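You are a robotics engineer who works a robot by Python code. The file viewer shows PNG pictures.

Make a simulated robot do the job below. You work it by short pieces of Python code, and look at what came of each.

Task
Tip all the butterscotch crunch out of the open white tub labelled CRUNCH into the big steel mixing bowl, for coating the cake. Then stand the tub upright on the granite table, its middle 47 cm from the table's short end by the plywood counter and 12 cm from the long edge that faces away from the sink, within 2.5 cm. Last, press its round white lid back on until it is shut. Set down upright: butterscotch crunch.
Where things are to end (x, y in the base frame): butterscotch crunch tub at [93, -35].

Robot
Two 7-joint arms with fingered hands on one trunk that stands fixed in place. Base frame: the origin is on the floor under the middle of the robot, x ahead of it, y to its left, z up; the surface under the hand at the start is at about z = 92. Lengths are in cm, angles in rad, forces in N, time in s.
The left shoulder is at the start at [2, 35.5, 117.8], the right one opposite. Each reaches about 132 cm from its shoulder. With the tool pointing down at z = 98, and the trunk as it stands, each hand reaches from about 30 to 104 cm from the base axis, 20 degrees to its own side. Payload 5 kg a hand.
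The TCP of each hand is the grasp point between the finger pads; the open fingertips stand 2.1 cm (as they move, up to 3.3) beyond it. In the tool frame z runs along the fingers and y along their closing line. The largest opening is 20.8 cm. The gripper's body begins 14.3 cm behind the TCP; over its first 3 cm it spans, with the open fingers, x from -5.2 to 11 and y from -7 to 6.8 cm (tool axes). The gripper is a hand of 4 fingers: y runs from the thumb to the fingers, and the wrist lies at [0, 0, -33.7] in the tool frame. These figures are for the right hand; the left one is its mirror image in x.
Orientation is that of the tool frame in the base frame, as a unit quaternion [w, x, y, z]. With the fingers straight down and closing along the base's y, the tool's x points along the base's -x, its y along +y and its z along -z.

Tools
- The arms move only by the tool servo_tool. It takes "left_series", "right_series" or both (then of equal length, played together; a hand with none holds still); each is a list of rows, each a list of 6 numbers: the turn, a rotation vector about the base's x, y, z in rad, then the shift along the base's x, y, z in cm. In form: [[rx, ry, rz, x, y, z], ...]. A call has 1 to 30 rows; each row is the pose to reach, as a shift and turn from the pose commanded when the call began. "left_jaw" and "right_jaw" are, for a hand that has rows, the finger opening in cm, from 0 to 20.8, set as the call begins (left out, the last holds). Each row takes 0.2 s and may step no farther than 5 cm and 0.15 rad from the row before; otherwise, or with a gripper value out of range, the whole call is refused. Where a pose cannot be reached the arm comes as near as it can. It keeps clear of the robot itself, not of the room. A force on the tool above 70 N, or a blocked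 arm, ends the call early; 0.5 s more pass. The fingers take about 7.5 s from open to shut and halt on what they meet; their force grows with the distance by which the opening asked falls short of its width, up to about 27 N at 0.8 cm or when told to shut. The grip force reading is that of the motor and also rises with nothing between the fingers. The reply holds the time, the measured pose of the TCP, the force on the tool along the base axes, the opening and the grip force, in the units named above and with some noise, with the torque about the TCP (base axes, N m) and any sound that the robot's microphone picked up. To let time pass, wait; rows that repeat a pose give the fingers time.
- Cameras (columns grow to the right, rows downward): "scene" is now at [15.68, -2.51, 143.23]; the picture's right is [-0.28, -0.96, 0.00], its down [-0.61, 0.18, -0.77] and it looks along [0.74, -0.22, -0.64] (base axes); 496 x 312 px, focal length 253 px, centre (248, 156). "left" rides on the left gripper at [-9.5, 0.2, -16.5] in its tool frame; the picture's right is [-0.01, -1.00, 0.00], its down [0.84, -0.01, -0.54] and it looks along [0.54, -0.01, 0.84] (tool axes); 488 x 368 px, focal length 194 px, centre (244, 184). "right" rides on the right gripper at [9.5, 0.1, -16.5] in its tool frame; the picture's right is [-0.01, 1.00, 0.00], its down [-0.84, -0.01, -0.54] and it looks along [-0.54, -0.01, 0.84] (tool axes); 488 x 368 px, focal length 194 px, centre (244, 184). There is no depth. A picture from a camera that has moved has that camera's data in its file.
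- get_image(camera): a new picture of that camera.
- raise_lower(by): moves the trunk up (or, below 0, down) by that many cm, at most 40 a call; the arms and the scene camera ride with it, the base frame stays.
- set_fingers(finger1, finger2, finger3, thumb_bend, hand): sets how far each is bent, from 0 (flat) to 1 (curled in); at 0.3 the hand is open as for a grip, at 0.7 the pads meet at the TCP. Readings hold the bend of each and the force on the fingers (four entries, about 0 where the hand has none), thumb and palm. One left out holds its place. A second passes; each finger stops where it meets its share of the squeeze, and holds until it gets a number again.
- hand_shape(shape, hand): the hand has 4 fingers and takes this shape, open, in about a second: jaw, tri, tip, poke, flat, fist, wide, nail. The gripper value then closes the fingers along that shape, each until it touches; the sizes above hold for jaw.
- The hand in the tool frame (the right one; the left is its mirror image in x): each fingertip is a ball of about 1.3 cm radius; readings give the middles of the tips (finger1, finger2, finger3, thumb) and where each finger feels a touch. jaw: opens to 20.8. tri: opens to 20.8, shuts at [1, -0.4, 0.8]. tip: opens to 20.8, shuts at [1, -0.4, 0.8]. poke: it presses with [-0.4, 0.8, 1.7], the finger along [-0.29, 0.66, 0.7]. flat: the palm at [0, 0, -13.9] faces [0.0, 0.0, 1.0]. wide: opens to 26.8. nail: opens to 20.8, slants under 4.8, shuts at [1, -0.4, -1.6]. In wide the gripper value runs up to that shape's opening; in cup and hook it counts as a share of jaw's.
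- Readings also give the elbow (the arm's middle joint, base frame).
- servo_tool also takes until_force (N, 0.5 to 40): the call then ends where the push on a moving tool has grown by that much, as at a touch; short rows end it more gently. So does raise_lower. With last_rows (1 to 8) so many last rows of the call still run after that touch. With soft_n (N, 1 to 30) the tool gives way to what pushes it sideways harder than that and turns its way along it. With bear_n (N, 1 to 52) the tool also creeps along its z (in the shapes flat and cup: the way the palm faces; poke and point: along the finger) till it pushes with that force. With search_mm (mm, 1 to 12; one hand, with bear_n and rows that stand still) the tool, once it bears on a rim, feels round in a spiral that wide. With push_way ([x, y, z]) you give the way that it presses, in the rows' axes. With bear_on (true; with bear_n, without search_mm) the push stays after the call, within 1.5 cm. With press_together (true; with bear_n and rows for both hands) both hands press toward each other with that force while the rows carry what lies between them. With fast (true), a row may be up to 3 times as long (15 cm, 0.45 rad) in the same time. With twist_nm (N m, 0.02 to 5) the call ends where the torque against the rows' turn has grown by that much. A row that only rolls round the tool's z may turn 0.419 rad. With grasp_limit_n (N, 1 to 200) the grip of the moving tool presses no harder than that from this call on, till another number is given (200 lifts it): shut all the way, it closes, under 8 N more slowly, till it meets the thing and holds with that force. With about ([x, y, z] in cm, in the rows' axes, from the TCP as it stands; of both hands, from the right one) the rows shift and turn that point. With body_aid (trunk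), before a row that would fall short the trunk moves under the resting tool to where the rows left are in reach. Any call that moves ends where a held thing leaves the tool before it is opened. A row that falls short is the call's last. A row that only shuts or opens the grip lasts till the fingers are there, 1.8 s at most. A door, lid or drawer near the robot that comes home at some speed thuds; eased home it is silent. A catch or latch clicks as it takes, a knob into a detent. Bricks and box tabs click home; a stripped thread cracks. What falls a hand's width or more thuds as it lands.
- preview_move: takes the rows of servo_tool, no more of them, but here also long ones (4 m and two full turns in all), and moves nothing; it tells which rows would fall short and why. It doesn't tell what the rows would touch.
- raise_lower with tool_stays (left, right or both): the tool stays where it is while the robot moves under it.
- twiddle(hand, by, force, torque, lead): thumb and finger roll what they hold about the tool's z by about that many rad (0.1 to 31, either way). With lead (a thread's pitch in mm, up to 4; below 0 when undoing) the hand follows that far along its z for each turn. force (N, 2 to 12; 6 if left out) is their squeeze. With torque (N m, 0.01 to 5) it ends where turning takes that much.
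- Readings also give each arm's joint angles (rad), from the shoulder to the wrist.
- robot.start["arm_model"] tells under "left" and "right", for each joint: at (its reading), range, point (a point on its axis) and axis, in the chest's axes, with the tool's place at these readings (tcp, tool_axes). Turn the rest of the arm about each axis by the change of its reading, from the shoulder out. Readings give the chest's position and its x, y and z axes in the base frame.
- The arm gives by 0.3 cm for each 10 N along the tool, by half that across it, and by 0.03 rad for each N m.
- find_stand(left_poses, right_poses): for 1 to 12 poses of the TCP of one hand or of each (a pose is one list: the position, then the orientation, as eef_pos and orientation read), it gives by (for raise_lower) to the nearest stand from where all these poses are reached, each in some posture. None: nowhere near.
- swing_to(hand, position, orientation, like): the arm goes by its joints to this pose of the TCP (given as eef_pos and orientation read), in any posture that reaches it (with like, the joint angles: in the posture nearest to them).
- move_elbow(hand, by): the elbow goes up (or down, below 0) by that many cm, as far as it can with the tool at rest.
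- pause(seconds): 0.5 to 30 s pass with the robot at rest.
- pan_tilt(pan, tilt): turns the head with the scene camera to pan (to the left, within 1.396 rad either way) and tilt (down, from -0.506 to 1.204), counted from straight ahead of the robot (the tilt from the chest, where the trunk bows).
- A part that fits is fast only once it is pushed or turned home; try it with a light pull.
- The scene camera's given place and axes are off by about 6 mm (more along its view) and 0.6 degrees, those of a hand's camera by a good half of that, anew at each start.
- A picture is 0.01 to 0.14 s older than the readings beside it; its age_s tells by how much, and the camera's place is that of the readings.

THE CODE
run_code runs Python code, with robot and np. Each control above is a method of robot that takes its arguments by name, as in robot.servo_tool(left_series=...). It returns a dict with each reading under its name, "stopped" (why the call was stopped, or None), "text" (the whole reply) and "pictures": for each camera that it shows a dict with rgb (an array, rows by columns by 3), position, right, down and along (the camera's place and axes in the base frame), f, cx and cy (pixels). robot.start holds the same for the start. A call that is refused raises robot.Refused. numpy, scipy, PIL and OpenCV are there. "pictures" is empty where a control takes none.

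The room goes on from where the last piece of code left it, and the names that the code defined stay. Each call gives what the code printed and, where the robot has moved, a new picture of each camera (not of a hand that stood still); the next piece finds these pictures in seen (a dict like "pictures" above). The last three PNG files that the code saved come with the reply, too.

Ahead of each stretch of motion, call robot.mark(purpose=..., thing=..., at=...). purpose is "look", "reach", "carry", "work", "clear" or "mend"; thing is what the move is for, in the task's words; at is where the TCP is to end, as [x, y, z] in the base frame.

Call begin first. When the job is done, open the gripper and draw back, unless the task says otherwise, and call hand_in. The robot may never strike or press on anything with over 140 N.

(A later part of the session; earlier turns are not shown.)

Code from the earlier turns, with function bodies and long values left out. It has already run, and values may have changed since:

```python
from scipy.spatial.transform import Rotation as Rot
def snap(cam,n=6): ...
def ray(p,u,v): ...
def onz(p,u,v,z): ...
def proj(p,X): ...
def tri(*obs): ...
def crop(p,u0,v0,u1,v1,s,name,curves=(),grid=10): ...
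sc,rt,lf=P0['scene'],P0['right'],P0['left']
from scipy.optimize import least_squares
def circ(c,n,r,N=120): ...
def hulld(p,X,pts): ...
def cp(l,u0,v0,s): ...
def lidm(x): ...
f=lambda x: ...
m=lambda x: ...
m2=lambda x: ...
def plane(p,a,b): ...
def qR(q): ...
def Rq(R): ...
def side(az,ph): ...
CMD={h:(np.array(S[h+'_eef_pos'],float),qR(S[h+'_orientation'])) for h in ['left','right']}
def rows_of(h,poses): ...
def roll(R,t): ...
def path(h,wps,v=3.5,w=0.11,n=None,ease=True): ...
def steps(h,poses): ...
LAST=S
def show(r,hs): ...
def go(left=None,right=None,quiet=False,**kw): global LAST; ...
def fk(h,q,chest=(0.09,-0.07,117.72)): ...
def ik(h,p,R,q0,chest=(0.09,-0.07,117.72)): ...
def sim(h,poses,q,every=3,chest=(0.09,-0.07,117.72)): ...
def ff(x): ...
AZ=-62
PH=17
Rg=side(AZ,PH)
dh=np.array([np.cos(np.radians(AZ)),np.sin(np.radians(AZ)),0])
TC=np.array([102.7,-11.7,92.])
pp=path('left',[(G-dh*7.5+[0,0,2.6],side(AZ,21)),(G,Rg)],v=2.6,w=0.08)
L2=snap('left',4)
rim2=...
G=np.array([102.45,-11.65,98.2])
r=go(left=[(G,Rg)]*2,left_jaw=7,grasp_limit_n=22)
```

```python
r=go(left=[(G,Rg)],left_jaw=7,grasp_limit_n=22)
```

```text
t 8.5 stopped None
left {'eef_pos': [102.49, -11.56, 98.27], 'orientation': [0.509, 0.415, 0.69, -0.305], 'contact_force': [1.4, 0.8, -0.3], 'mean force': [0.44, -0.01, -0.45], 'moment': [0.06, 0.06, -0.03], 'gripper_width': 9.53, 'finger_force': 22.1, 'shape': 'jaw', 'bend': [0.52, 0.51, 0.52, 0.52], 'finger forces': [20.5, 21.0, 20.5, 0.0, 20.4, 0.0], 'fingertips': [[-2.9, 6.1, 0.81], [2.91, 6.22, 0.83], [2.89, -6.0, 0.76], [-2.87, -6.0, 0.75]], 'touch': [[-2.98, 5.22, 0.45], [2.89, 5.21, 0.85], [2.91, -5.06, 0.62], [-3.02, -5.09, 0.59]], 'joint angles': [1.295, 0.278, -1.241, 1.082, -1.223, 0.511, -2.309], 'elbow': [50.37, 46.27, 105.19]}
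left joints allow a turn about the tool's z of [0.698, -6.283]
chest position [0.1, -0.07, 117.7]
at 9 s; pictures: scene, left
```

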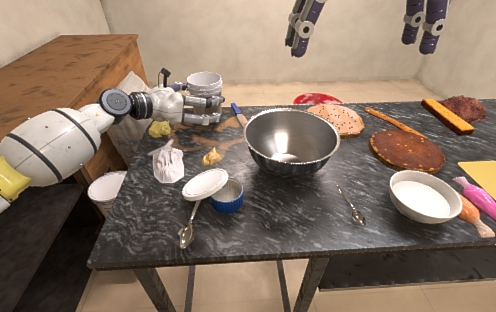

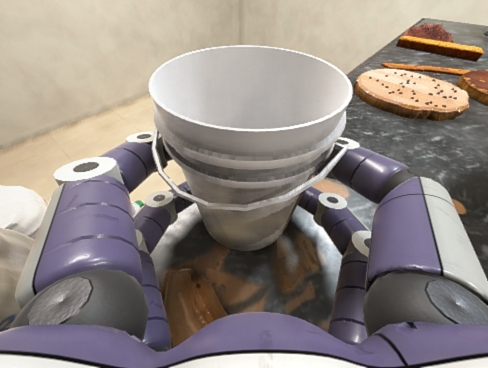

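```python
pg,Rgm=np.array(LAST['left_eef_pos']),qR(LAST['left_orientation'])
L3=snap('left',3)
TBASE=Rgm.inv().apply(np.array([102.45,-11.85,92])-pg);TU=Rgm.inv().apply([0,0,1]);TH=15.35
print(TBASE,TU)
tubcloud=np.vstack([circ(TBASE+TU*h,TU,r_,36) for h,r_ in [(0,5.2),(4,5.4),(8,5.6),(11,7.5),(13,6.4),(TH,6.05)]])
hand=[]
for x in (-4.3,4.3):
    for s in (-1,1):
        for y,z in [(7.5,1.5),(8.5,-1.5),(10,-5),(9.5,-8),(8.5,-11),(7.5,-14),(7,-18),(5,-22)]: hand.append([x*(1.25 if z<-13 else 1),s*y,z])
hand+= [[-12,y,z] for y in(-2,2) for z in(-15,-19)]
hand=np.vstack([hand,circ([0,0,-27],[0,0,1],5,12),circ([0,0,-33.7],[0,0,1],7.5,12)])
BC=np.array([67.3,-29.4]);rimc=circ([*BC,104.2],[0,0,1],13.1,90)
bowlc=np.vstack([rimc,circ([*BC,101],[0,0,1],12.3,90),circ([*BC,98],[0,0,1],11.3,90),circ([*BC,95],[0,0,1],9.5,90)])
from scipy.spatial.distance import cdist
rh=CMD['right'][1].apply([[x,y,z] for x in(-4.3,4.3) for y in(-13,13) for z in(2,-2,-6,-10)])+CMD['right'][0]
def lipof(R):
    u=R.apply(TU);c=R.apply(TBASE+TU*TH);d=-(np.array([0,0,1])-u*u[2]);d/=np.linalg.norm(d)+1e-9;return c+6*d,u
def pourpose(az,ph,th,z,back):
    R=roll(side(az,ph),th);l,u=lipof(R);pd=u[:2]/np.linalg.norm(u[:2]);return np.r_[BC-pd*back-l[:2],z],R
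def report(poses,every=2):
    for i,(p,R) in enumerate(poses):
        if i%every and i!=len(poses)-1: continue
        l,u=lipof(R);H=R.apply(hand)+p;T=R.apply(tubcloud)+p
        print(i,np.round(p,1),'tilt %.0f az %.0f'%(np.degrees(np.arccos(np.clip(u[2],-1,1))),np.degrees(np.arctan2(u[1],u[0]))),'lip',np.round(l+p,1),'bowl: hand %.1f tub %.1f; rh %.1f'%(cdist(H,bowlc).min(),cdist(T,bowlc).min(),cdist(np.r_[H,T],rh).min()))
W1=[(G+[-0.5,0,6],Rg),([92,-16,112.5],roll(side(-56,17),8)),pourpose(-48,17,45,113.5,3.5)]
c1=path('left',W1,v=3,w=0.09);print(steps('left',c1));report(c1)
save=CMD['left'];CMD['left']=c1[-1]
W2=[pourpose(-45,16,80,113.8,3.5),pourpose(-43,15,105,114.3,3.2),pourpose(-42,12,130,114.8,2.8),pourpose(-40,8,155,116,2)]
c2=path('left',W2,n=30);print(steps('left',c2));report(c2)
CMD['left']=save
print(robot.preview_move(left_series=rows_of('left',c1[1::2]+c2[1::2]))['text'])
q=sim('left',c1+c2,np.array(LAST['left_joint angles']),5)
```

```text
[ 5.91834495 -0.18137332  2.08300186] [-0.95515833  0.00156932 -0.29609138]
(16, np.float64(3.4), 0.111)
0 [102.4 -11.6  99.3] tilt 0 az 96 lip [101.8  -5.9 108.4] bowl: hand 16.4 tub 18.6; rh 37.3
2 [102.  -11.6 104.1] tilt 0 az 96 lip [101.3  -5.9 113.1] bowl: hand 16.6 tub 18.8; rh 34.2
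4 [ 99.  -12.8 108.6] tilt 2 az -159 lip [ 93.1 -15.4 117.5] bowl: hand 13.3 tub 17.3; rh 29.1
6 [ 93.9 -15.2 111.9] tilt 6 az -151 lip [ 87.8 -18.8 120.4] bowl: hand 8.8 tub 12.4; rh 22.3
8 [ 89.7 -16.9 112.8] tilt 11 az -147 lip [ 83.4 -21.4 120.6] bowl: hand 5.7 tub 8.6; rh 18.0
10 [ 86.  -18.4 113.2] tilt 19 az -145 lip [ 78.9 -23.7 119.8] bowl: hand 3.4 tub 5.6; rh 14.2
12 [ 82.4 -19.8 113.4] tilt 30 az -145 lip [ 74.4 -25.7 118.3] bowl: hand 1.6 tub 3.4; rh 8.7
14 [ 79.4 -20.9 113.5] tilt 40 az -145 lip [ 70.9 -27.2 116.4] bowl: hand 1.4 tub 2.0; rh 6.2
15 [ 78.9 -21.1 113.5] tilt 43 az -145 lip [ 70.2 -27.4 115.9] bowl: hand 1.5 tub 1.8; rh 6.2
(30, np.float64(0.85), 0.069)
0 [ 78.9 -21.1 113.5] tilt 44 az -145 lip [ 70.1 -27.4 115.7] bowl: hand 1.3 tub 1.9; rh 6.2
2 [ 79.  -21.2 113.5] tilt 51 az -146 lip [ 70.  -27.5 114.5] bowl: hand 0.7 tub 2.9; rh 5.6
4 [ 79.  -21.4 113.6] tilt 58 az -147 lip [ 70.  -27.6 113.1] bowl: hand 1.1 tub 3.4; rh 5.4
6 [ 79.1 -21.7 113.7] tilt 66 az -148 lip [ 70.  -27.6 111.7] bowl: hand 2.0 tub 3.5; rh 6.0
8 [ 79.1 -22.  113.8] tilt 73 az -149 lip [ 70.2 -27.6 110.5] bowl: hand 3.0 tub 3.8; rh 6.9
10 [ 79.  -22.4 113.9] tilt 80 az -150 lip [ 70.4 -27.6 109.3] bowl: hand 3.9 tub 4.2; rh 7.1
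12 [ 78.4 -23.1 114. ] tilt 88 az -151 lip [ 70.3 -27.7 108.2] bowl: hand 3.6 tub 4.5; rh 5.8
14 [ 77.7 -23.9 114.2] tilt 95 az -153 lip [ 70.2 -27.9 107.2] bowl: hand 3.2 tub 4.8; rh 5.2
16 [ 76.9 -24.7 114.4] tilt 102 az -155 lip [ 70.2 -28.  106.3] bowl: hand 3.0 tub 5.0; rh 5.0
18 [ 76.  -25.5 114.5] tilt 110 az -157 lip [ 70.1 -28.2 105.6] bowl: hand 2.9 tub 5.3; rh 6.0
20 [ 74.9 -26.4 114.6] tilt 117 az -159 lip [ 70.  -28.4 105. ] bowl: hand 3.0 tub 5.6; rh 4.3
22 [ 73.7 -27.2 114.8] tilt 124 az -162 lip [ 69.9 -28.5 104.6] bowl: hand 3.2 tub 6.0; rh 2.6
24 [ 72.4 -27.9 115.1] tilt 131 az -166 lip [ 69.8 -28.7 104.5] bowl: hand 3.6 tub 6.4; rh 3.2
26 [ 71.  -28.6 115.5] tilt 138 az -170 lip [ 69.6 -28.9 104.6] bowl: hand 3.1 tub 7.1; rh 2.4
28 [ 69.7 -29.1 115.9] tilt 143 az -174 lip [ 69.4 -29.2 104.9] bowl: hand 3.0 tub 7.7; rh 2.7
29 [ 69.4 -29.2 116. ] tilt 145 az -176 lip [ 69.3 -29.2 105. ] bowl: hand 3.0 tub 7.7; rh 3.1
left hand would fall short: row 22, 23 (row 22: joint 5 at its end (1 is at the shoulder); short by 1.5 cm and 0.105 rad; another posture of the arm reaches the last pose; with body_aid the robot looks for a place from which the rows are in reach)
left fingertips at the last pose, as now bent (base frame): [[65.7, -34.8, 115.8], [67.8, -33.5, 121.1], [74.4, -24.5, 116.0], [72.2, -25.9, 110.8]]
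0 [102.4 -11.6  99.3] [ 1.31  0.28 -1.24  1.09 -1.23  0.51 -2.29] 0.0 [ 51.  46. 106.]
5 [ 96.5 -14.  110.5] [ 1.52  0.37 -1.44  1.36 -1.53  0.4  -1.76] 0.01 [ 51.  51. 116.]
10 [ 86.  -18.4 113.2] [ 1.5   0.38 -1.38  1.7  -2.31  0.62 -1.18] 0.0 [ 51.  51. 115.]
15 [ 78.9 -21.1 113.5] [ 1.57  0.35 -1.46  1.87 -2.56  0.79 -1.27] 0.0 [ 51.  49. 118.]
20 [ 79.  -21.4 113.6] [ 1.65  0.34 -1.55  1.87 -2.6   0.78 -1.42] 0.0 [ 51.  49. 122.]
25 [ 79.1 -22.2 113.8] [ 1.74  0.31 -1.65  1.86 -2.67  0.77 -1.6 ] 0.0 [ 51.  48. 126.]
30 [ 77.7 -23.9 114.2] [ 1.85  0.26 -1.75  1.88 -2.72  0.8  -1.76] 0.0 [ 51.  45. 131.]
35 [ 75.5 -26.  114.6] [ 1.93  0.19 -1.84  1.9  -2.8   0.85 -1.9 ] 0.0 [ 50.  42. 135.]
40 [ 72.4 -27.9 115.1] [ 1.81  0.17 -1.7   1.93 -2.81  0.99 -2.36] 0.58 [ 52.  40. 129.]
45 [ 69.4 -29.2 116. ] [ 2.14  0.02 -1.97  1.97 -2.81  1.01 -2.2 ] 1.24 [ 46.  33. 144.]
at 9 s; pictures: scene
```

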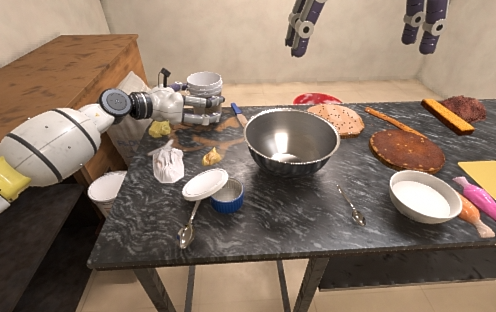

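```python
def mk(az,phe,the):
    W1=[(G+[-0.5,0,6.5],Rg),([93,-15.5,114],roll(side((AZ+az)/2,17),8)),pourpose(az,18,45,115,3.5)]
    c1=path('left',W1,v=3,w=0.09)
    save=CMD['left'];CMD['left']=c1[-1]
    W2=[pourpose(az,18,80,114,3.5),pourpose(az,17,105,114,3.2),pourpose(az,(17+phe)/2,130,114.3,2.8),pourpose(az,phe,the,115.3,2)]
    c2=path('left',W2,n=30);CMD['left']=save
    return c1,c2
q0=np.array(LAST['left_joint angles'])
for az in (-50,-56,-62,-68,-74):
  for phe,the in ((9,155),(13,160),(13,170)):
    c1,c2=mk(az,phe,the)
    t=robot.preview_move(left_series=rows_of('left',c1[1::2]+c2[1::2]))['text'].split('\n')[0]
    q=q0
    for p,R in (c1+c2)[1::3]+[c2[-1]]: q,e=ik('left',p,R,q)
    print(az,phe,the,round(np.degrees(np.arccos(lipof(c2[-1][1])[1][2]))),t[:130],np.round(q,2),round(e,2),np.round(fk('left',q)[2][3]))
```

```text
-50 9 155 144 every row is in reach [ 1.57  0.22 -1.49  1.96 -2.81  0.89 -2.95] 0.84 [ 53.  43. 118.]
-50 13 160 144 every row is in reach [ 1.92  0.18 -1.8   1.94 -2.81  0.79 -2.64] 0.0 [ 50.  41. 134.]
-50 13 170 148 every row is in reach [ 1.92  0.17 -1.8   1.96 -2.81  0.81 -2.81] 0.0 [ 50.  41. 135.]
-56 9 155 144 every row is in reach [ 1.59  0.26 -1.53  1.94 -2.81  0.73 -2.95] 0.21 [ 52.  45. 119.]
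-56 13 160 144 every row is in reach [ 1.88  0.22 -1.77  1.92 -2.81  0.64 -2.73] 0.0 [ 50.  43. 132.]
-56 13 170 148 every row is in reach [ 1.88  0.22 -1.77  1.94 -2.81  0.66 -2.9 ] 0.0 [ 50.  43. 132.]
-62 9 155 144 every row is in reach [ 1.65  0.29 -1.6   1.9  -2.81  0.54 -2.91] 0.0 [ 52.  46. 122.]
-62 13 160 144 every row is in reach [ 1.87  0.25 -1.78  1.88 -2.81  0.48 -2.77] 0.0 [ 50.  45. 132.]
-62 13 170 148 every row is in reach [ 1.87  0.26 -1.77  1.9  -2.81  0.5  -2.95] 0.0 [ 50.  45. 132.]
-68 9 155 144 every row is in reach [ 1.68  0.31 -1.64  1.85 -2.76  0.36 -2.95] 0.0 [ 51.  47. 123.]
-68 13 160 144 every row is in reach [ 1.83  0.28 -1.75  1.83 -2.7   0.33 -2.95] 0.0 [ 51.  46. 130.]
-68 13 170 148 every row is in reach [ 1.9   0.27 -1.81  1.86 -2.81  0.32 -2.95] 0.29 [ 50.  46. 133.]
-74 9 155 144 left hand would fall short: row 13, 14, 15, 16, 17, 18, 19, 20, 21, 22, 23 (row 13: joint 7 at its end (1 is at the shoulder); sho [ 1.74  0.31 -1.7   1.79 -2.74  0.17 -2.95] 0.0 [ 51.  48. 125.]
-74 13 160 144 left hand would fall short: row 13, 14, 15, 16, 17, 18, 19, 20, 21, 22, 23 (row 13: joint 7 at its end (1 is at the shoulder); sho [ 1.87  0.28 -1.81  1.78 -2.7   0.14 -2.95] 0.0 [ 50.  46. 131.]
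-74 13 170 148 left hand would fall short: row 12, 13, 14, 15, 16, 17, 18 (row 12: joint 7 at its end (1 is at the shoulder); short by 0.2 cm and [ 1.92  0.27 -1.85  1.8  -2.81  0.14 -2.95] 0.68 [ 49.  46. 134.]
at 9 s; pictures: scene
```

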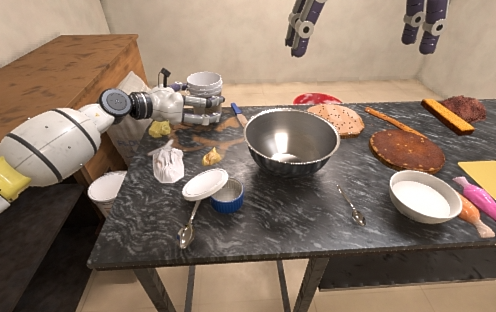

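```python
c1,c2=mk(-56,13,160)
rp=path('right',[(CMD['right'][0]+[-3,-3,4],CMD['right'][1])],n=len(c1))
rh=rp[-1][1].apply([[x,y,z] for x in(-4.3,4.3) for y in(-11.5,11.5) for z in(2,-2,-6,-10)])+rp[-1][0]
print(steps('left',c1));report(c1);report(c2,3)
assert min(cdist(R.apply(hand)+p,bowlc).min() for p,R in c1+c2)>1.5
robot.mark(purpose='carry',thing='butterscotch crunch tub',at=c1[-1][0].tolist())
r=go(left=c1,right=rp,right_jaw=17)
```

```text
(16, np.float64(3.44), 0.112)
0 [102.4 -11.6  99.3] tilt 0 az 96 lip [101.8  -5.9 108.4] bowl: hand 16.4 tub 18.6; rh 43.7
2 [102.  -11.6 104.2] tilt 0 az 96 lip [101.3  -5.9 113.3] bowl: hand 16.6 tub 18.8; rh 40.6
4 [ 99.5 -12.6 109.4] tilt 2 az -161 lip [ 93.5 -14.9 118.3] bowl: hand 14.1 tub 17.9; rh 35.6
6 [ 94.7 -14.7 113.4] tilt 6 az -153 lip [ 88.6 -18.1 121.8] bowl: hand 10.7 tub 13.5; rh 29.1
8 [ 90.8 -16.6 114.3] tilt 11 az -151 lip [ 84.1 -20.6 122.1] bowl: hand 7.8 tub 10.0; rh 25.0
10 [ 87.1 -18.5 114.7] tilt 19 az -150 lip [ 79.6 -23.1 121.3] bowl: hand 5.3 tub 7.0; rh 21.7
12 [ 83.4 -20.4 114.9] tilt 30 az -151 lip [ 74.9 -25.5 119.7] bowl: hand 3.3 tub 4.6; rh 16.3
14 [ 80.4 -22.2 115. ] tilt 40 az -152 lip [ 71.1 -27.4 117.9] bowl: hand 2.6 tub 3.1; rh 12.6
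15 [ 79.8 -22.6 115. ] tilt 43 az -152 lip [ 70.4 -27.8 117.5] bowl: hand 2.7 tub 2.9; rh 12.1
0 [ 79.8 -22.6 114.9] tilt 44 az -152 lip [ 70.4 -27.8 117.1] bowl: hand 2.5 tub 3.0; rh 12.1
3 [ 80.1 -23.1 114.5] tilt 55 az -154 lip [ 70.3 -28.  114.7] bowl: hand 1.8 tub 3.9; rh 12.0
6 [ 80.2 -23.8 114.1] tilt 66 az -157 lip [ 70.3 -28.1 112.1] bowl: hand 2.5 tub 4.0; rh 12.0
9 [ 80.2 -24.6 114. ] tilt 77 az -160 lip [ 70.6 -28.2 109.9] bowl: hand 3.8 tub 4.2; rh 13.1
12 [ 79.4 -25.7 114. ] tilt 89 az -164 lip [ 70.6 -28.4 108. ] bowl: hand 3.6 tub 4.5; rh 13.1
15 [ 78.1 -26.9 114. ] tilt 100 az -168 lip [ 70.4 -28.7 106.3] bowl: hand 2.9 tub 4.6; rh 11.8
18 [ 76.4 -28.1 114.1] tilt 111 az -172 lip [ 70.3 -29.1 105. ] bowl: hand 2.8 tub 5.1; rh 11.3
21 [ 74.5 -29.  114.3] tilt 122 az -178 lip [ 70.1 -29.3 104.2] bowl: hand 3.1 tub 5.7; rh 10.3
24 [ 72.4 -29.7 114.6] tilt 132 az 174 lip [ 69.9 -29.5 103.9] bowl: hand 3.7 tub 6.2; rh 8.0
27 [ 70.2 -30.2 115.1] tilt 141 az 163 lip [ 69.4 -29.9 104.1] bowl: hand 3.6 tub 7.1; rh 7.9
29 [ 69.4 -30.3 115.3] tilt 144 az 158 lip [ 69.2 -30.2 104.3] bowl: hand 3.7 tub 7.4; rh 8.4
t 12.4 stopped None
left {'eef_pos': [79.69, -22.52, 114.98], 'orientation': [0.584, 0.625, 0.514, -0.059], 'contact_force': [0.2, -0.7, -0.9], 'moment': [-0.01, 0.07, -0.05], 'gripper_width': 9.54, 'finger_force': 22.1, 'shape': 'jaw', 'bend': [0.52, 0.51, 0.52, 0.51], 'finger forces': [20.3, 20.7, 21.6, 0.0, 21.2, 0.0], 'fingertips': [[-2.9, 6.1, 0.81], [2.91, 6.22, 0.83], [2.89, -6.0, 0.76], [-2.87, -6.0, 0.75]], 'touch': [[-2.94, 5.17, 0.53], [2.93, 5.23, 0.92], [2.92, -4.97, 0.69], [-3.02, -5.17, 0.62]], 'joint angles': [1.714, 0.358, -1.588, 1.766, -2.325, 0.527, -1.396], 'elbow': [50.62, 49.98, 124.39]}
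right {'eef_pos': [54.5, -38.35, 134.59], 'orientation': [0.0, 0.104, 0.995, 0.0], 'contact_force': [0.4, -0.1, -0.1], 'moment': [0.03, -0.01, -0.01], 'gripper_width': 16.8, 'finger_force': 0.1, 'shape': 'jaw', 'bend': [0.37, 0.37, 0.37, 0.38], 'finger forces': [0.0, 0.0, 0.0, 0.1, 0.1, 0.1], 'fingertips': [[2.92, 9.74, 0.81], [-2.85, 9.68, 0.77], [-2.86, -9.84, 0.86], [2.89, -9.81, 0.82]], 'joint angles': [-0.368, 2.44, 0.922, 1.623, 2.409, -1.798, -0.646], 'elbow': [19.07, -66.24, 155.06]}
left joints allow a turn about the tool's z of [2.443, -4.363]
right joints allow a turn about the tool's z of [3.665, -2.443]
chest position [-0.09, -0.21, 117.88]
at 12 s; pictures: scene, right, left
```

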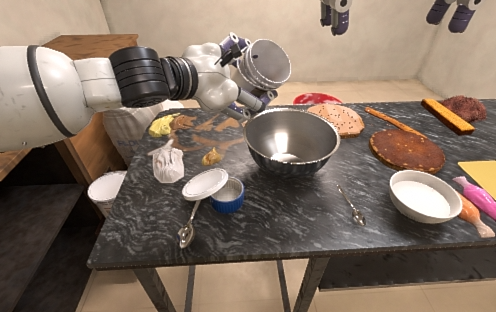

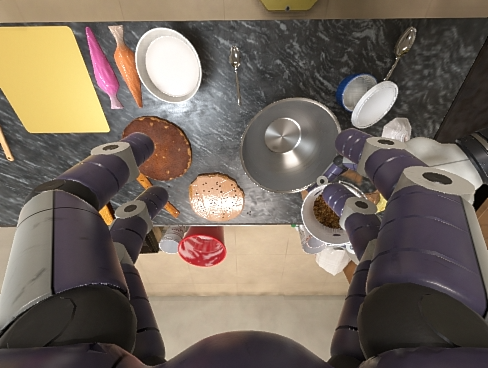

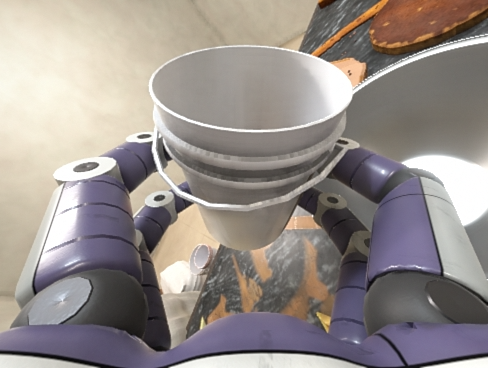

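```python
R4=snap('right',4)
crop(R4,230,85,390,260,6,'a.png',[(rimc,(0,255,255))],grid=0)
print(robot.preview_move(left_series=rows_of('left',c2))['text'])
```

```text
every row is in reach
left fingertips at the last pose, as now bent (base frame): [[64.2, -34.5, 114.5], [66.5, -34.4, 119.8], [75.5, -27.3, 115.8], [73.1, -27.3, 110.5]]
at 13 s; pictures: scene, a.png
```

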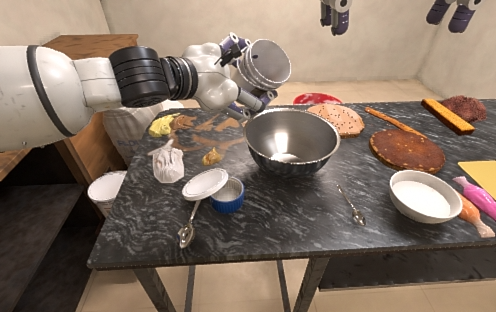

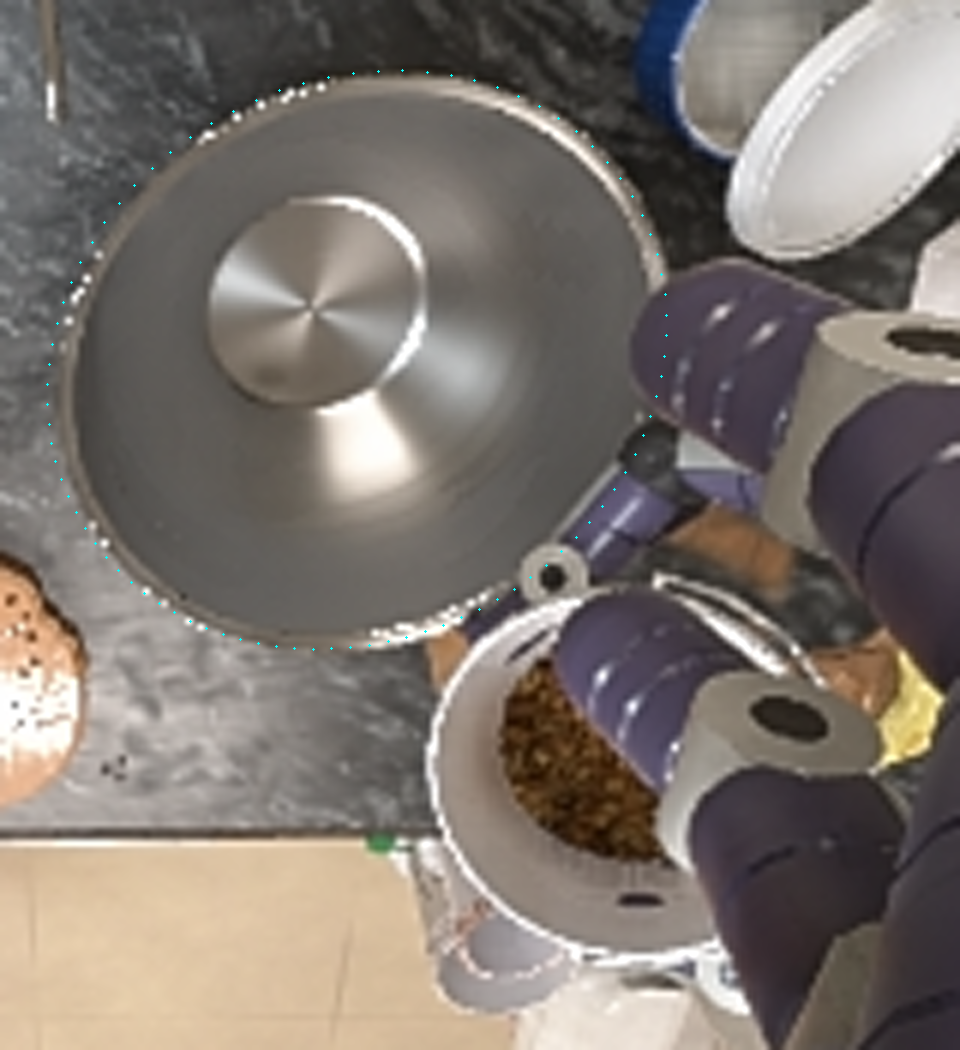

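```python
az=-56
W2=[pourpose(az,18,80,114.2,3.5),pourpose(az,17,105,114,3.2),pourpose(az,15,130,114.3,2.8)]
pa=path('left',W2,n=30);print(steps('left',pa))
robot.mark(purpose='work',thing='butterscotch crunch into the steel mixing bowl',at=c2[-1][0].tolist())
r=go(left=pa)
```

```text
(30, np.float64(0.57), 0.054)
t 19.2 stopped None
left {'eef_pos': [74.83, -28.9, 114.35], 'orientation': [0.487, 0.792, -0.041, 0.366], 'contact_force': [0.8, -0.5, -0.6], 'moment': [0.08, 0.06, -0.02], 'gripper_width': 9.54, 'finger_force': 22.0, 'shape': 'jaw', 'bend': [0.52, 0.51, 0.52, 0.51], 'finger forces': [20.7, 20.9, 21.3, 0.0, 21.3, 0.0], 'fingertips': [[-2.9, 6.1, 0.81], [2.91, 6.22, 0.83], [2.89, -6.0, 0.76], [-3.0, -5.96, 0.79]], 'touch': [[-2.9, 5.18, 0.48], [2.91, 5.19, 0.91], [2.93, -5.0, 0.67], [-2.98, -5.13, 0.65]], 'joint angles': [1.831, 0.248, -1.749, 1.813, -2.693, 0.543, -2.379], 'elbow': [50.79, 44.69, 129.99]}
left joints allow a turn about the tool's z of [0.873, -4.014]
chest position [0.0, -0.0, 117.88]
at 19 s; pictures: scene, left
```

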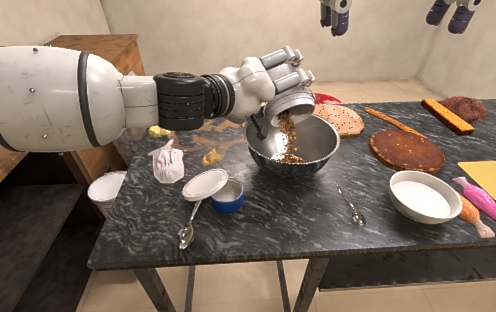

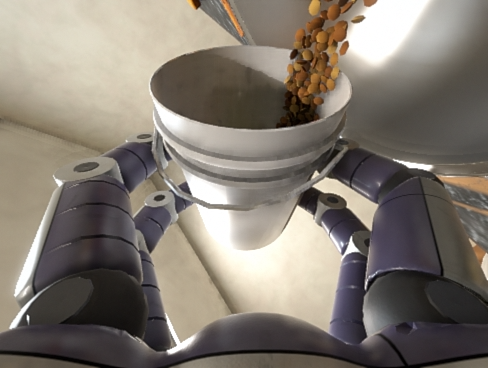

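```python
pb=path('left',[pourpose(az,14,146,114.8,2.4),pourpose(az,13,162,115.5,2)],n=18);pb=pb+[pb[-1]]*3
report(pb,4)
r=go(left=pb)
R5=snap('right',3);S5=snap('scene',3)
crop(R5,210,70,380,240,6,'a.png',grid=0);crop(S5,220,40,370,200,6,'b.png',grid=0)
```

```text
0 [ 74.5 -29.  114.3] tilt 122 az -178 lip [ 70.1 -29.3 104.2] bowl: hand 3.1 tub 5.7; rh 10.3
4 [ 73.2 -29.5 114.5] tilt 128 az 178 lip [ 69.9 -29.5 104. ] bowl: hand 3.6 tub 6.1; rh 8.6
8 [ 71.8 -29.9 114.8] tilt 134 az 172 lip [ 69.7 -29.7 104. ] bowl: hand 3.7 tub 6.6; rh 7.6
12 [ 70.5 -30.2 115.1] tilt 140 az 165 lip [ 69.5 -29.9 104.1] bowl: hand 3.6 tub 7.1; rh 7.6
16 [ 69.3 -30.3 115.5] tilt 144 az 156 lip [ 69.2 -30.2 104.4] bowl: hand 3.8 tub 7.4; rh 8.4
20 [ 69.2 -30.3 115.5] tilt 145 az 155 lip [ 69.1 -30.2 104.5] bowl: hand 3.8 tub 7.4; rh 8.5
t 24.6 stopped None
left {'eef_pos': [69.19, -30.17, 115.54], 'orientation': [0.376, 0.74, -0.253, 0.496], 'contact_force': [0.7, 0.0, -0.5], 'mean force': [0.13, -0.29, -0.04], 'moment': [0.02, 0.01, 0.0], 'gripper_width': 9.53, 'finger_force': 22.4, 'shape': 'jaw', 'bend': [0.52, 0.51, 0.52, 0.51], 'finger forces': [20.8, 21.1, 21.2, 0.0, 21.1, 0.0], 'fingertips': [[-2.9, 6.1, 0.81], [2.91, 6.22, 0.83], [2.89, -6.0, 0.76], [-3.0, -5.96, 0.79]], 'touch': [[-2.89, 5.18, 0.42], [2.9, 5.2, 0.89], [2.97, -5.07, 0.65], [-3.03, -5.07, 0.61]], 'joint angles': [1.948, 0.208, -1.838, 1.92, -2.861, 0.621, -2.642], 'elbow': [49.37, 42.71, 135.42]}
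left joints allow a turn about the tool's z of [0.349, -4.014]
chest position [-0.03, -0.0, 117.84]
at 25 s; pictures: scene, left, a.png, b.png
```

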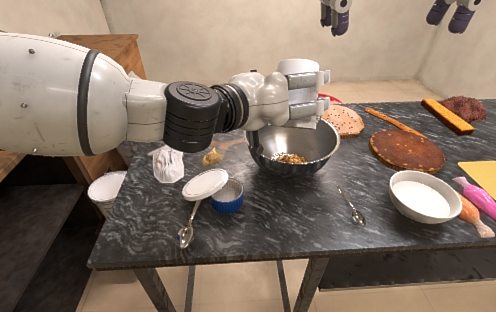

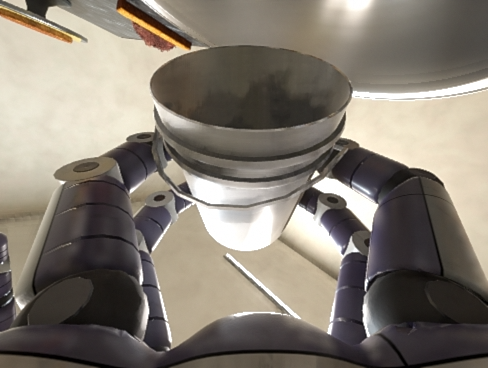

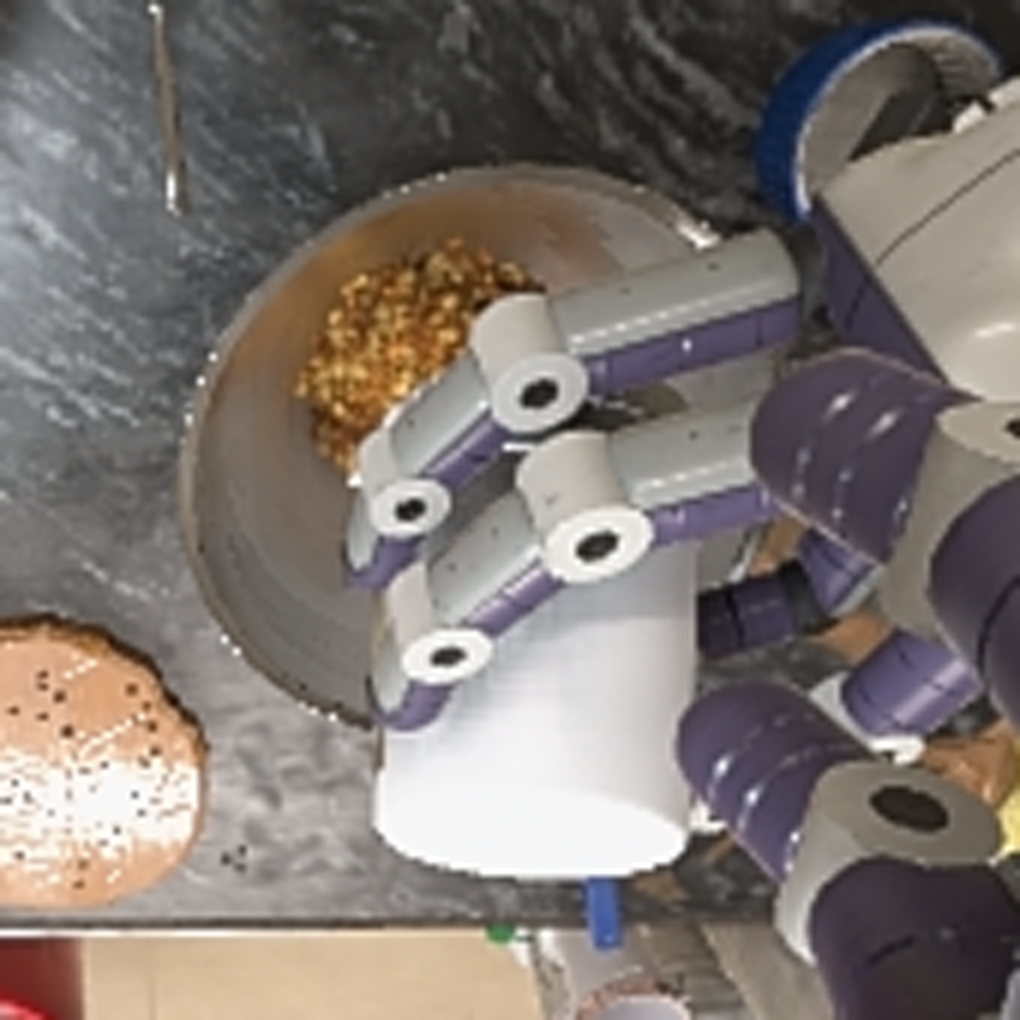

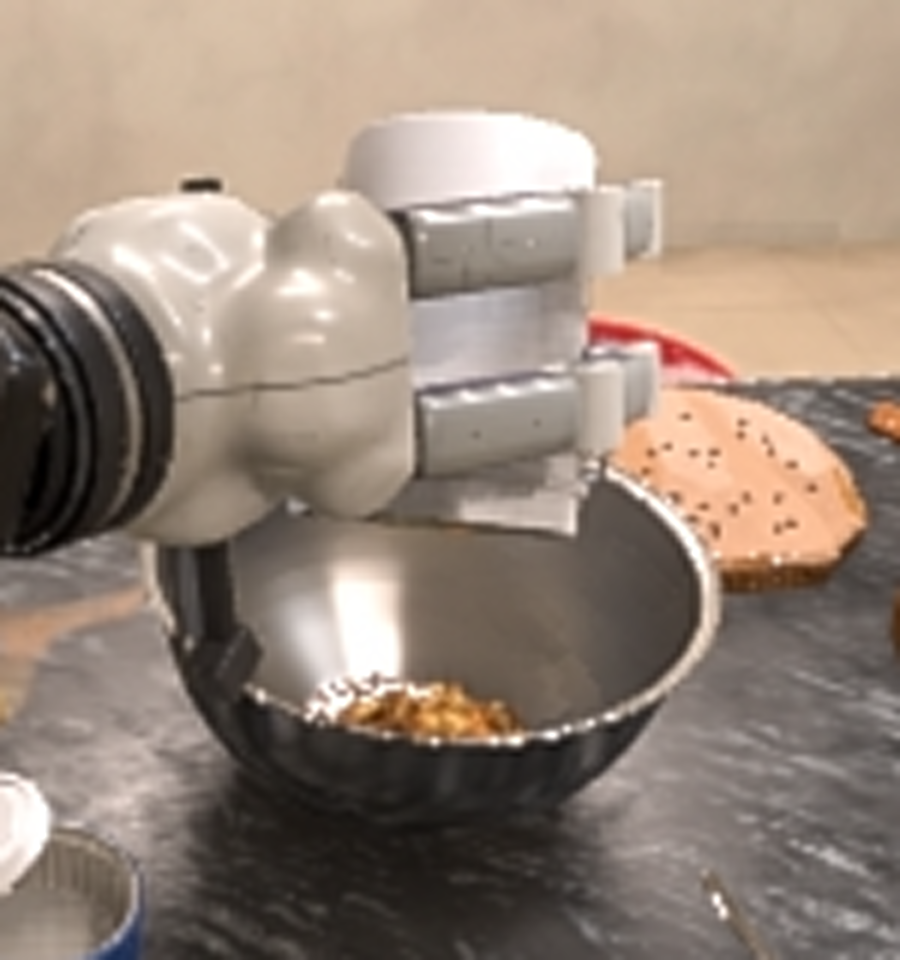

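```python
TGT=np.array([92.9,-35.0,92.])
def place(azs):
    R=Rot.from_euler('z',azs-AZ,degrees=True)*Rgm;return TGT-R.apply(TBASE),R
q0=np.array(LAST['left_joint angles'])
for azs in (-72,-77):
    PP,RP=place(azs)
    d1=path('left',[([76,-29.8,116.2],roll(side(-59,17),120)),([84.5,-31,116.5],roll(side(-66,22),50))],v=3,w=0.115)
    save=CMD['left'];CMD['left']=d1[-1]
    d2=path('left',[(PP+[-1.5,0.5,14.5],roll(RP,10)),(PP+[0,0,8],RP),(PP+[0,0,0.8],RP)],v=2.6,w=0.11);CMD['left']=save
    print(azs,steps('left',d1),len(d2),robot.preview_move(left_series=rows_of('left',(d1+d2)[1::2]+[(PP,RP)]))['text'])
    report(d1+d2,3);sim('left',d1+d2,q0,4)
    H=hand.copy();H[:,1]+=np.sign(H[:,1])*np.clip((H[:,2]+14)/14,0,1)*3
    print('open clearance',cdist(RP.apply(H)+PP,bowlc).min())
```

```text
-72 (19, np.float64(1.13), 0.118) 14 every row is in reach
left fingertips at the last pose, as now bent (base frame): [[99.3, -34.3, 100.8], [98.9, -32.6, 95.3], [87.3, -36.4, 95.3], [87.8, -38.1, 100.9]]
0 [ 69.6 -30.2 115.5] tilt 143 az 158 lip [ 69.2 -30.1 104.5] bowl: hand 3.9 tub 7.5; rh 8.0
3 [ 72.6 -29.9 115.9] tilt 130 az 174 lip [ 69.7 -29.7 105.2] bowl: hand 4.8 tub 6.9; rh 7.1
6 [ 75.6 -29.8 116.2] tilt 114 az -177 lip [ 69.9 -30.2 106.8] bowl: hand 5.0 tub 6.3; rh 9.1
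9 [ 78.3 -29.9 116.3] tilt 97 az -171 lip [ 70.2 -31.3 109. ] bowl: hand 6.1 tub 6.2; rh 9.0
12 [ 80.8 -30.1 116.4] tilt 79 az -166 lip [ 71.1 -32.7 112. ] bowl: hand 4.8 tub 6.5; rh 9.1
15 [ 83.1 -30.6 116.5] tilt 60 az -162 lip [ 72.7 -34.1 115.6] bowl: hand 4.1 tub 6.6; rh 9.4
18 [ 84.5 -31.  116.5] tilt 47 az -159 lip [ 74.4 -35.  118.1] bowl: hand 4.3 tub 6.3; rh 10.5
21 [ 87.2 -32.3 116.1] tilt 33 az -160 lip [ 77.8 -36.  120.3] bowl: hand 4.7 tub 6.7; rh 14.5
24 [ 90.4 -33.8 114.1] tilt 16 az -162 lip [ 82.4 -36.6 121.1] bowl: hand 4.8 tub 7.3; rh 20.2
27 [ 92.6 -34.6 109.4] tilt 2 az -164 lip [ 86.4 -36.6 118.2] bowl: hand 2.4 tub 7.9; rh 24.3
30 [ 93.  -34.7 101.7] tilt 0 az -76 lip [ 92.9 -35.  110.8] bowl: hand 1.9 tub 6.0; rh 29.3
32 [ 93.  -34.7  99.1] tilt 0 az -76 lip [ 92.9 -35.  108.2] bowl: hand 2.2 tub 5.6; rh 30.8
0 [ 69.6 -30.2 115.5] [ 1.9   0.22 -1.79  1.91 -2.81  0.62 -2.69] 0.0 [ 50.  43. 134.]
4 [ 73.6 -29.9 116. ] [ 1.84  0.25 -1.72  1.81 -2.61  0.52 -2.55] 0.0 [ 51.  44. 131.]
8 [ 77.4 -29.8 116.3] [ 1.83  0.23 -1.69  1.69 -2.32  0.45 -2.43] 0.0 [ 51.  44. 130.]
12 [ 80.8 -30.1 116.4] [ 1.82  0.21 -1.67  1.56 -1.95  0.41 -2.38] 0.0 [ 51.  42. 130.]
16 [ 83.8 -30.8 116.5] [ 1.75  0.18 -1.59  1.42 -1.63  0.44 -2.32] 0.0 [ 52.  41. 127.]
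20 [ 86.  -31.7 116.4] [ 1.68  0.15 -1.51  1.32 -1.48  0.47 -2.31] 0.0 [ 53.  39. 123.]
24 [ 90.4 -33.8 114.1] [ 1.55  0.05 -1.37  1.1  -1.26  0.52 -2.31] 0.0 [ 53.  35. 117.]
28 [ 93.  -34.7 106.6] [ 1.44 -0.   -1.35  0.98 -1.17  0.51 -2.23] 0.0 [ 53.  32. 112.]
32 [ 93.  -34.7  99.1] [ 1.35 -0.01 -1.33  0.95 -1.17  0.49 -2.33] 0.0 [ 52.  31. 107.]
open clearance 0.8330904198807194
-77 (19, np.float64(1.13), 0.118) 14 every row is in reach
left fingertips at the last pose, as now bent (base frame): [[99.4, -34.9, 100.8], [99.1, -33.2, 95.3], [87.2, -35.9, 95.3], [87.6, -37.6, 100.9]]
0 [ 69.6 -30.2 115.5] tilt 143 az 158 lip [ 69.2 -30.1 104.5] bowl: hand 3.9 tub 7.5; rh 8.0
3 [ 72.6 -29.9 115.9] tilt 130 az 174 lip [ 69.7 -29.7 105.2] bowl: hand 4.8 tub 6.9; rh 7.1
6 [ 75.6 -29.8 116.2] tilt 114 az -177 lip [ 69.9 -30.2 106.8] bowl: hand 5.0 tub 6.3; rh 9.1
9 [ 78.3 -29.9 116.3] tilt 97 az -171 lip [ 70.2 -31.3 109. ] bowl: hand 6.1 tub 6.2; rh 9.0
12 [ 80.8 -30.1 116.4] tilt 79 az -166 lip [ 71.1 -32.7 112. ] bowl: hand 4.8 tub 6.5; rh 9.1
15 [ 83.1 -30.6 116.5] tilt 60 az -162 lip [ 72.7 -34.1 115.6] bowl: hand 4.1 tub 6.6; rh 9.4
18 [ 84.5 -31.  116.5] tilt 47 az -159 lip [ 74.4 -35.  118.1] bowl: hand 4.3 tub 6.3; rh 10.5
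21 [ 87.3 -32.4 116.1] tilt 33 az -162 lip [ 77.7 -35.7 120.4] bowl: hand 4.7 tub 6.8; rh 15.2
24 [ 90.4 -33.8 114.1] tilt 16 az -166 lip [ 82.3 -36.  121.2] bowl: hand 4.8 tub 7.3; rh 21.5
27 [ 92.7 -34.6 109.2] tilt 2 az -170 lip [ 86.3 -36.  118.1] bowl: hand 2.4 tub 7.9; rh 25.6
30 [ 93.  -34.7 101.7] tilt 0 az 158 lip [ 92.9 -35.  110.7] bowl: hand 2.5 tub 6.1; rh 30.4
32 [ 93.  -34.7  99.1] tilt 0 az 158 lip [ 92.9 -35.  108.2] bowl: hand 2.4 tub 5.7; rh 31.9
0 [ 69.6 -30.2 115.5] [ 1.9   0.22 -1.79  1.91 -2.81  0.62 -2.69] 0.0 [ 50.  43. 134.]
4 [ 73.6 -29.9 116. ] [ 1.84  0.25 -1.72  1.81 -2.61  0.52 -2.55] 0.0 [ 51.  44. 131.]
8 [ 77.4 -29.8 116.3] [ 1.83  0.23 -1.69  1.69 -2.32  0.45 -2.43] 0.0 [ 51.  44. 130.]
12 [ 80.8 -30.1 116.4] [ 1.82  0.21 -1.67  1.56 -1.95  0.41 -2.38] 0.0 [ 51.  42. 130.]
16 [ 83.8 -30.8 116.5] [ 1.75  0.18 -1.59  1.42 -1.63  0.44 -2.32] 0.0 [ 52.  41. 127.]
20 [ 86.  -31.7 116.4] [ 1.66  0.14 -1.48  1.29 -1.43  0.5  -2.39] 0.0 [ 53.  39. 123.]
24 [ 90.4 -33.8 114.1] [ 1.51  0.02 -1.28  1.   -1.15  0.64 -2.51] 0.0 [ 53.  33. 116.]
28 [ 93.  -34.7 106.5] [ 1.42 -0.04 -1.26  0.86 -1.07  0.65 -2.44] 0.0 [ 52.  30. 111.]
32 [ 93.  -34.7  99.1] [ 1.33 -0.06 -1.24  0.83 -1.07  0.63 -2.54] 0.0 [ 52.  29. 107.]
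open clearance 0.9230501042129252
at 25 s; pictures: scene
```

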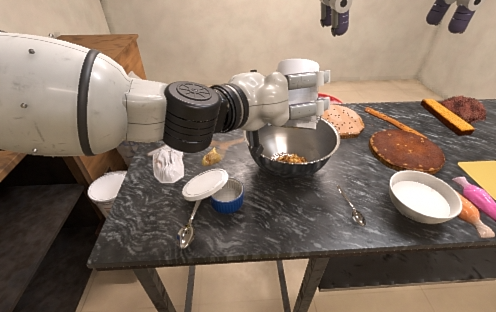

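```python
robot.mark(purpose='carry',thing='butterscotch crunch tub',at=PP.tolist())
r=go(left=d1)
R6=snap('right',4)
crop(R6,210,70,380,280,5,'a.png',grid=0)
camL=dict(position=[-9.5,0.2,-16.5],right=[-0.01,-1,0],down=[0.84,-0.01,-0.54],along=[0.54,-0.01,0.84],f=194.3,cx=244,cy=184)
for nm,uv in dict(k95=(86,166),d95=(143,136),k166=(60,174),d166=(110,139),k208=(69,170),d208=(98,138)).items():
    o,d=ray(camL,*uv);print(nm,np.round(o+d*(-4.4-o[0])/d[0],1))
```

```text
t 29.0 stopped None
left {'eef_pos': [84.66, -30.89, 116.52], 'orientation': [0.554, 0.704, 0.438, -0.075], 'contact_force': [-0.9, -0.2, -0.6], 'moment': [0.09, 0.05, -0.06], 'gripper_width': 9.53, 'finger_force': 22.0, 'shape': 'jaw', 'bend': [0.52, 0.51, 0.52, 0.51], 'finger forces': [20.6, 21.0, 21.2, 0.1, 21.1, 0.1], 'fingertips': [[-2.9, 6.1, 0.81], [2.91, 6.22, 0.83], [2.89, -6.0, 0.76], [-2.9, -5.97, 0.78]], 'touch': [[-2.84, 5.22, 0.55], [2.87, 5.18, 0.89], [2.84, -4.94, 0.5], [-2.98, -5.14, 0.59]], 'joint angles': [1.801, 0.168, -1.669, 1.388, -1.489, 0.372, -2.285], 'elbow': [51.85, 40.62, 128.9]}
left joints allow a turn about the tool's z of [0.698, -6.283]
chest position [-0.03, -0.0, 117.84]
k95 [-4.4  8.9 -6.8]
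d95 [-4.4  7.9 -1.8]
k166 [-4.4  9.6 -7.8]
d166 [-4.4 10.1 -2.5]
k208 [-4.4  9.5 -7.3]
d208 [-4.4 11.1 -2.3]
at 29 s; pictures: scene, left, a.png
```

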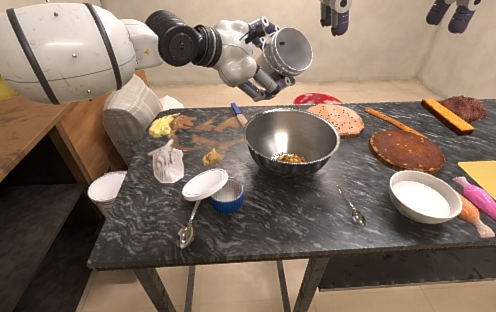

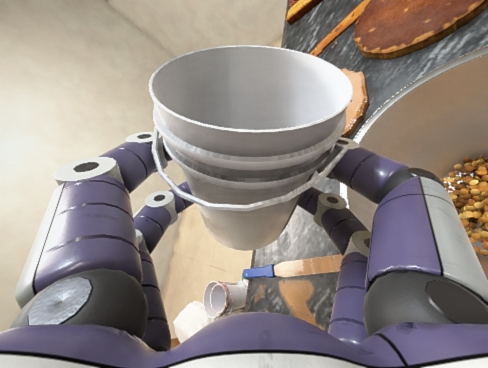

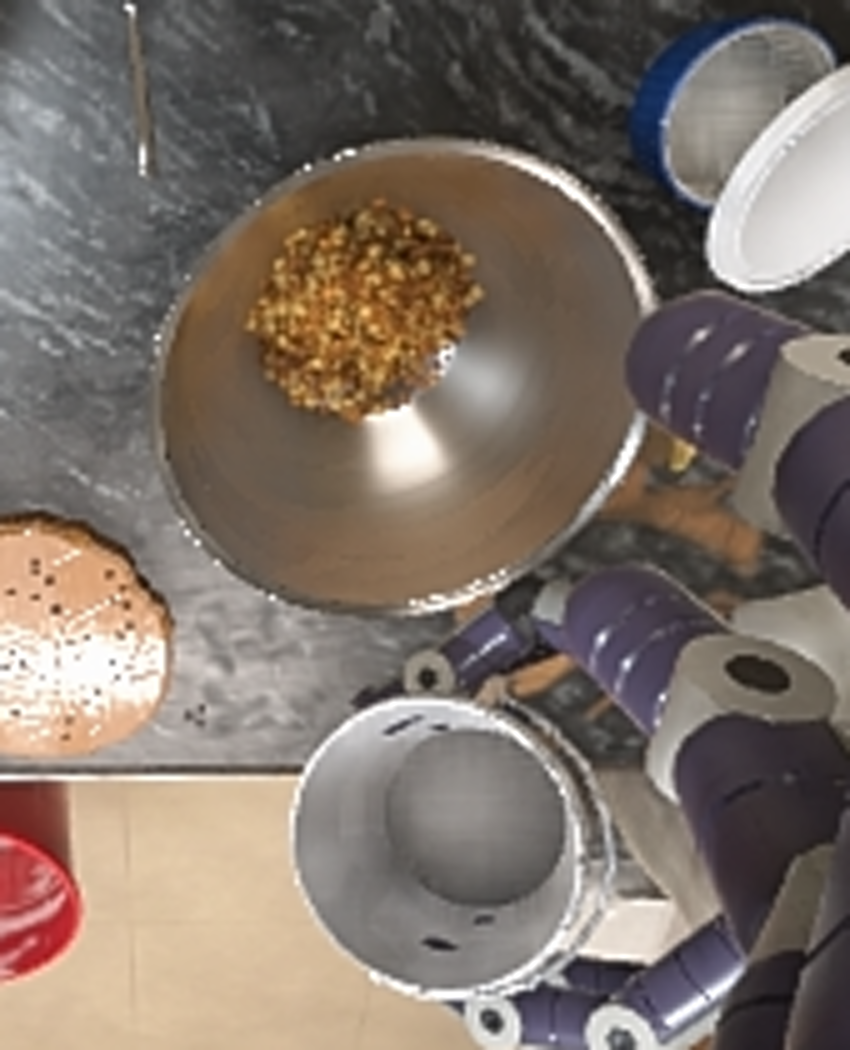

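```python
def handcloud(op):
    k=8.9+(op-9.5)*0.1;d=7.9+(op-9.5)*0.31;t=op/2+1.3;H=[]
    for x in (-4.4,-2.9,-1.5,1.5,2.9,4.4):
        for s in (-1,1):
            for (y,z,r_) in [(t,0.8,1.3),(d,-2,1.3),((d+k)/2,-4.5,1.3),(k,-7.1,1.6),((k+5.5)/2,-10.5,1.5),(5.8,-14,1.6)]:
                for a in np.linspace(0,2*np.pi,8,endpoint=False): H.append([x,s*(y+r_*np.cos(a)),z+r_*np.sin(a)])
    return np.vstack([H,hand[hand[:,2]<-13]])
TGT=np.array([93.6,-35.0,92.]);PP,RP=place(-80)
d2=path('left',[(PP+[-1.3,0.5,15],roll(RP,10)),(PP+[0,0,9],RP),(PP+[0,0,0.9],RP)],v=2.6,w=0.11)
print(steps('left',d2),robot.preview_move(left_series=rows_of('left',d2+[(PP,RP)]))['text'])
cl=[round(cdist(R.apply(handcloud(9.5))+p,bowlc).min(),1) for p,R in d2];print(cl,cdist(RP.apply(handcloud(14))+PP,bowlc).min())
assert min(cl)>1.4 and 'every row' in robot.preview_move(left_series=rows_of('left',d2+[(PP,RP)]))['text']
robot.mark(purpose='carry',thing='butterscotch crunch tub',at=PP.tolist())
r=go(left=d2)
if not r['stopped']:
    r=go(left=[(PP+[0,0,0.9-0.2*i],RP) for i in range(1,8)],until_force=4)
```

```text
(14, np.float64(2.77), 0.121) every row is in reach
left fingertips at the last pose, as now bent (base frame): [[100.1, -35.2, 100.8], [99.9, -33.5, 95.3], [87.9, -35.6, 95.3], [88.1, -37.3, 100.8]]
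[np.float64(3.9), np.float64(4.2), np.float64(4.5), np.float64(4.8), np.float64(5.0), np.float64(5.2), np.float64(5.2), np.float64(4.7), np.float64(3.2), np.float64(1.7), np.float64(1.8), np.float64(2.2), np.float64(2.0), np.float64(2.0)] 1.758184465762159
t 32.3 stopped None
left {'eef_pos': [94.05, -34.54, 99.22], 'orientation': [0.454, 0.519, 0.618, -0.378], 'contact_force': [-0.8, 0.0, -0.6], 'moment': [-0.03, 0.01, -0.04], 'gripper_width': 9.53, 'finger_force': 21.8, 'shape': 'jaw', 'bend': [0.52, 0.51, 0.52, 0.51], 'finger forces': [20.7, 21.1, 21.3, 0.1, 21.1, 0.1], 'fingertips': [[-2.9, 6.1, 0.81], [2.91, 6.22, 0.83], [2.89, -6.0, 0.76], [-2.9, -5.97, 0.78]], 'touch': [[-2.93, 5.17, 0.56], [2.86, 5.19, 0.94], [2.87, -5.04, 0.65], [-2.98, -5.09, 0.61]], 'joint angles': [1.365, -0.105, -1.262, 0.686, -0.913, 0.724, -2.707], 'elbow': [51.59, 26.85, 108.51]}
left joints allow a turn about the tool's z of [0.349, -6.283]
chest position [0.13, 0.06, 117.81]
t 34.3 stopped stopped in row 7 (left hand): the force on the tool changed by as much as was asked; the commanded pose now lies on the row's line, as far along as the tool got
left {'eef_pos': [94.01, -34.72, 98.19], 'orientation': [0.454, 0.519, 0.617, -0.381], 'contact_force': [0.4, -1.3, -0.2], 'moment': [0.0, -0.01, 0.02], 'gripper_width': 9.53, 'finger_force': 22.0, 'shape': 'jaw', 'bend': [0.52, 0.51, 0.52, 0.51], 'finger forces': [20.9, 21.2, 21.0, 0.0, 21.1, 0.1], 'fingertips': [[-2.9, 6.1, 0.81], [2.91, 6.22, 0.83], [2.89, -6.0, 0.76], [-2.99, -6.01, 0.75]], 'touch': [[-2.91, 5.22, 0.51], [2.88, 5.21, 0.91], [3.02, -5.02, 0.59], [-2.98, -5.11, 0.54]], 'joint angles': [1.354, -0.112, -1.255, 0.672, -0.913, 0.726, -2.723], 'elbow': [51.42, 26.05, 108.28]}
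left joints allow a turn about the tool's z of [0.349, -6.283]
chest position [0.11, 0.07, 117.8]
stopped in row 7 (left hand) the force on the tool changed by as much as was asked; the commanded pose now lies on the row's line, as far along as the tool got
at 34 s; pictures: scene, left
```

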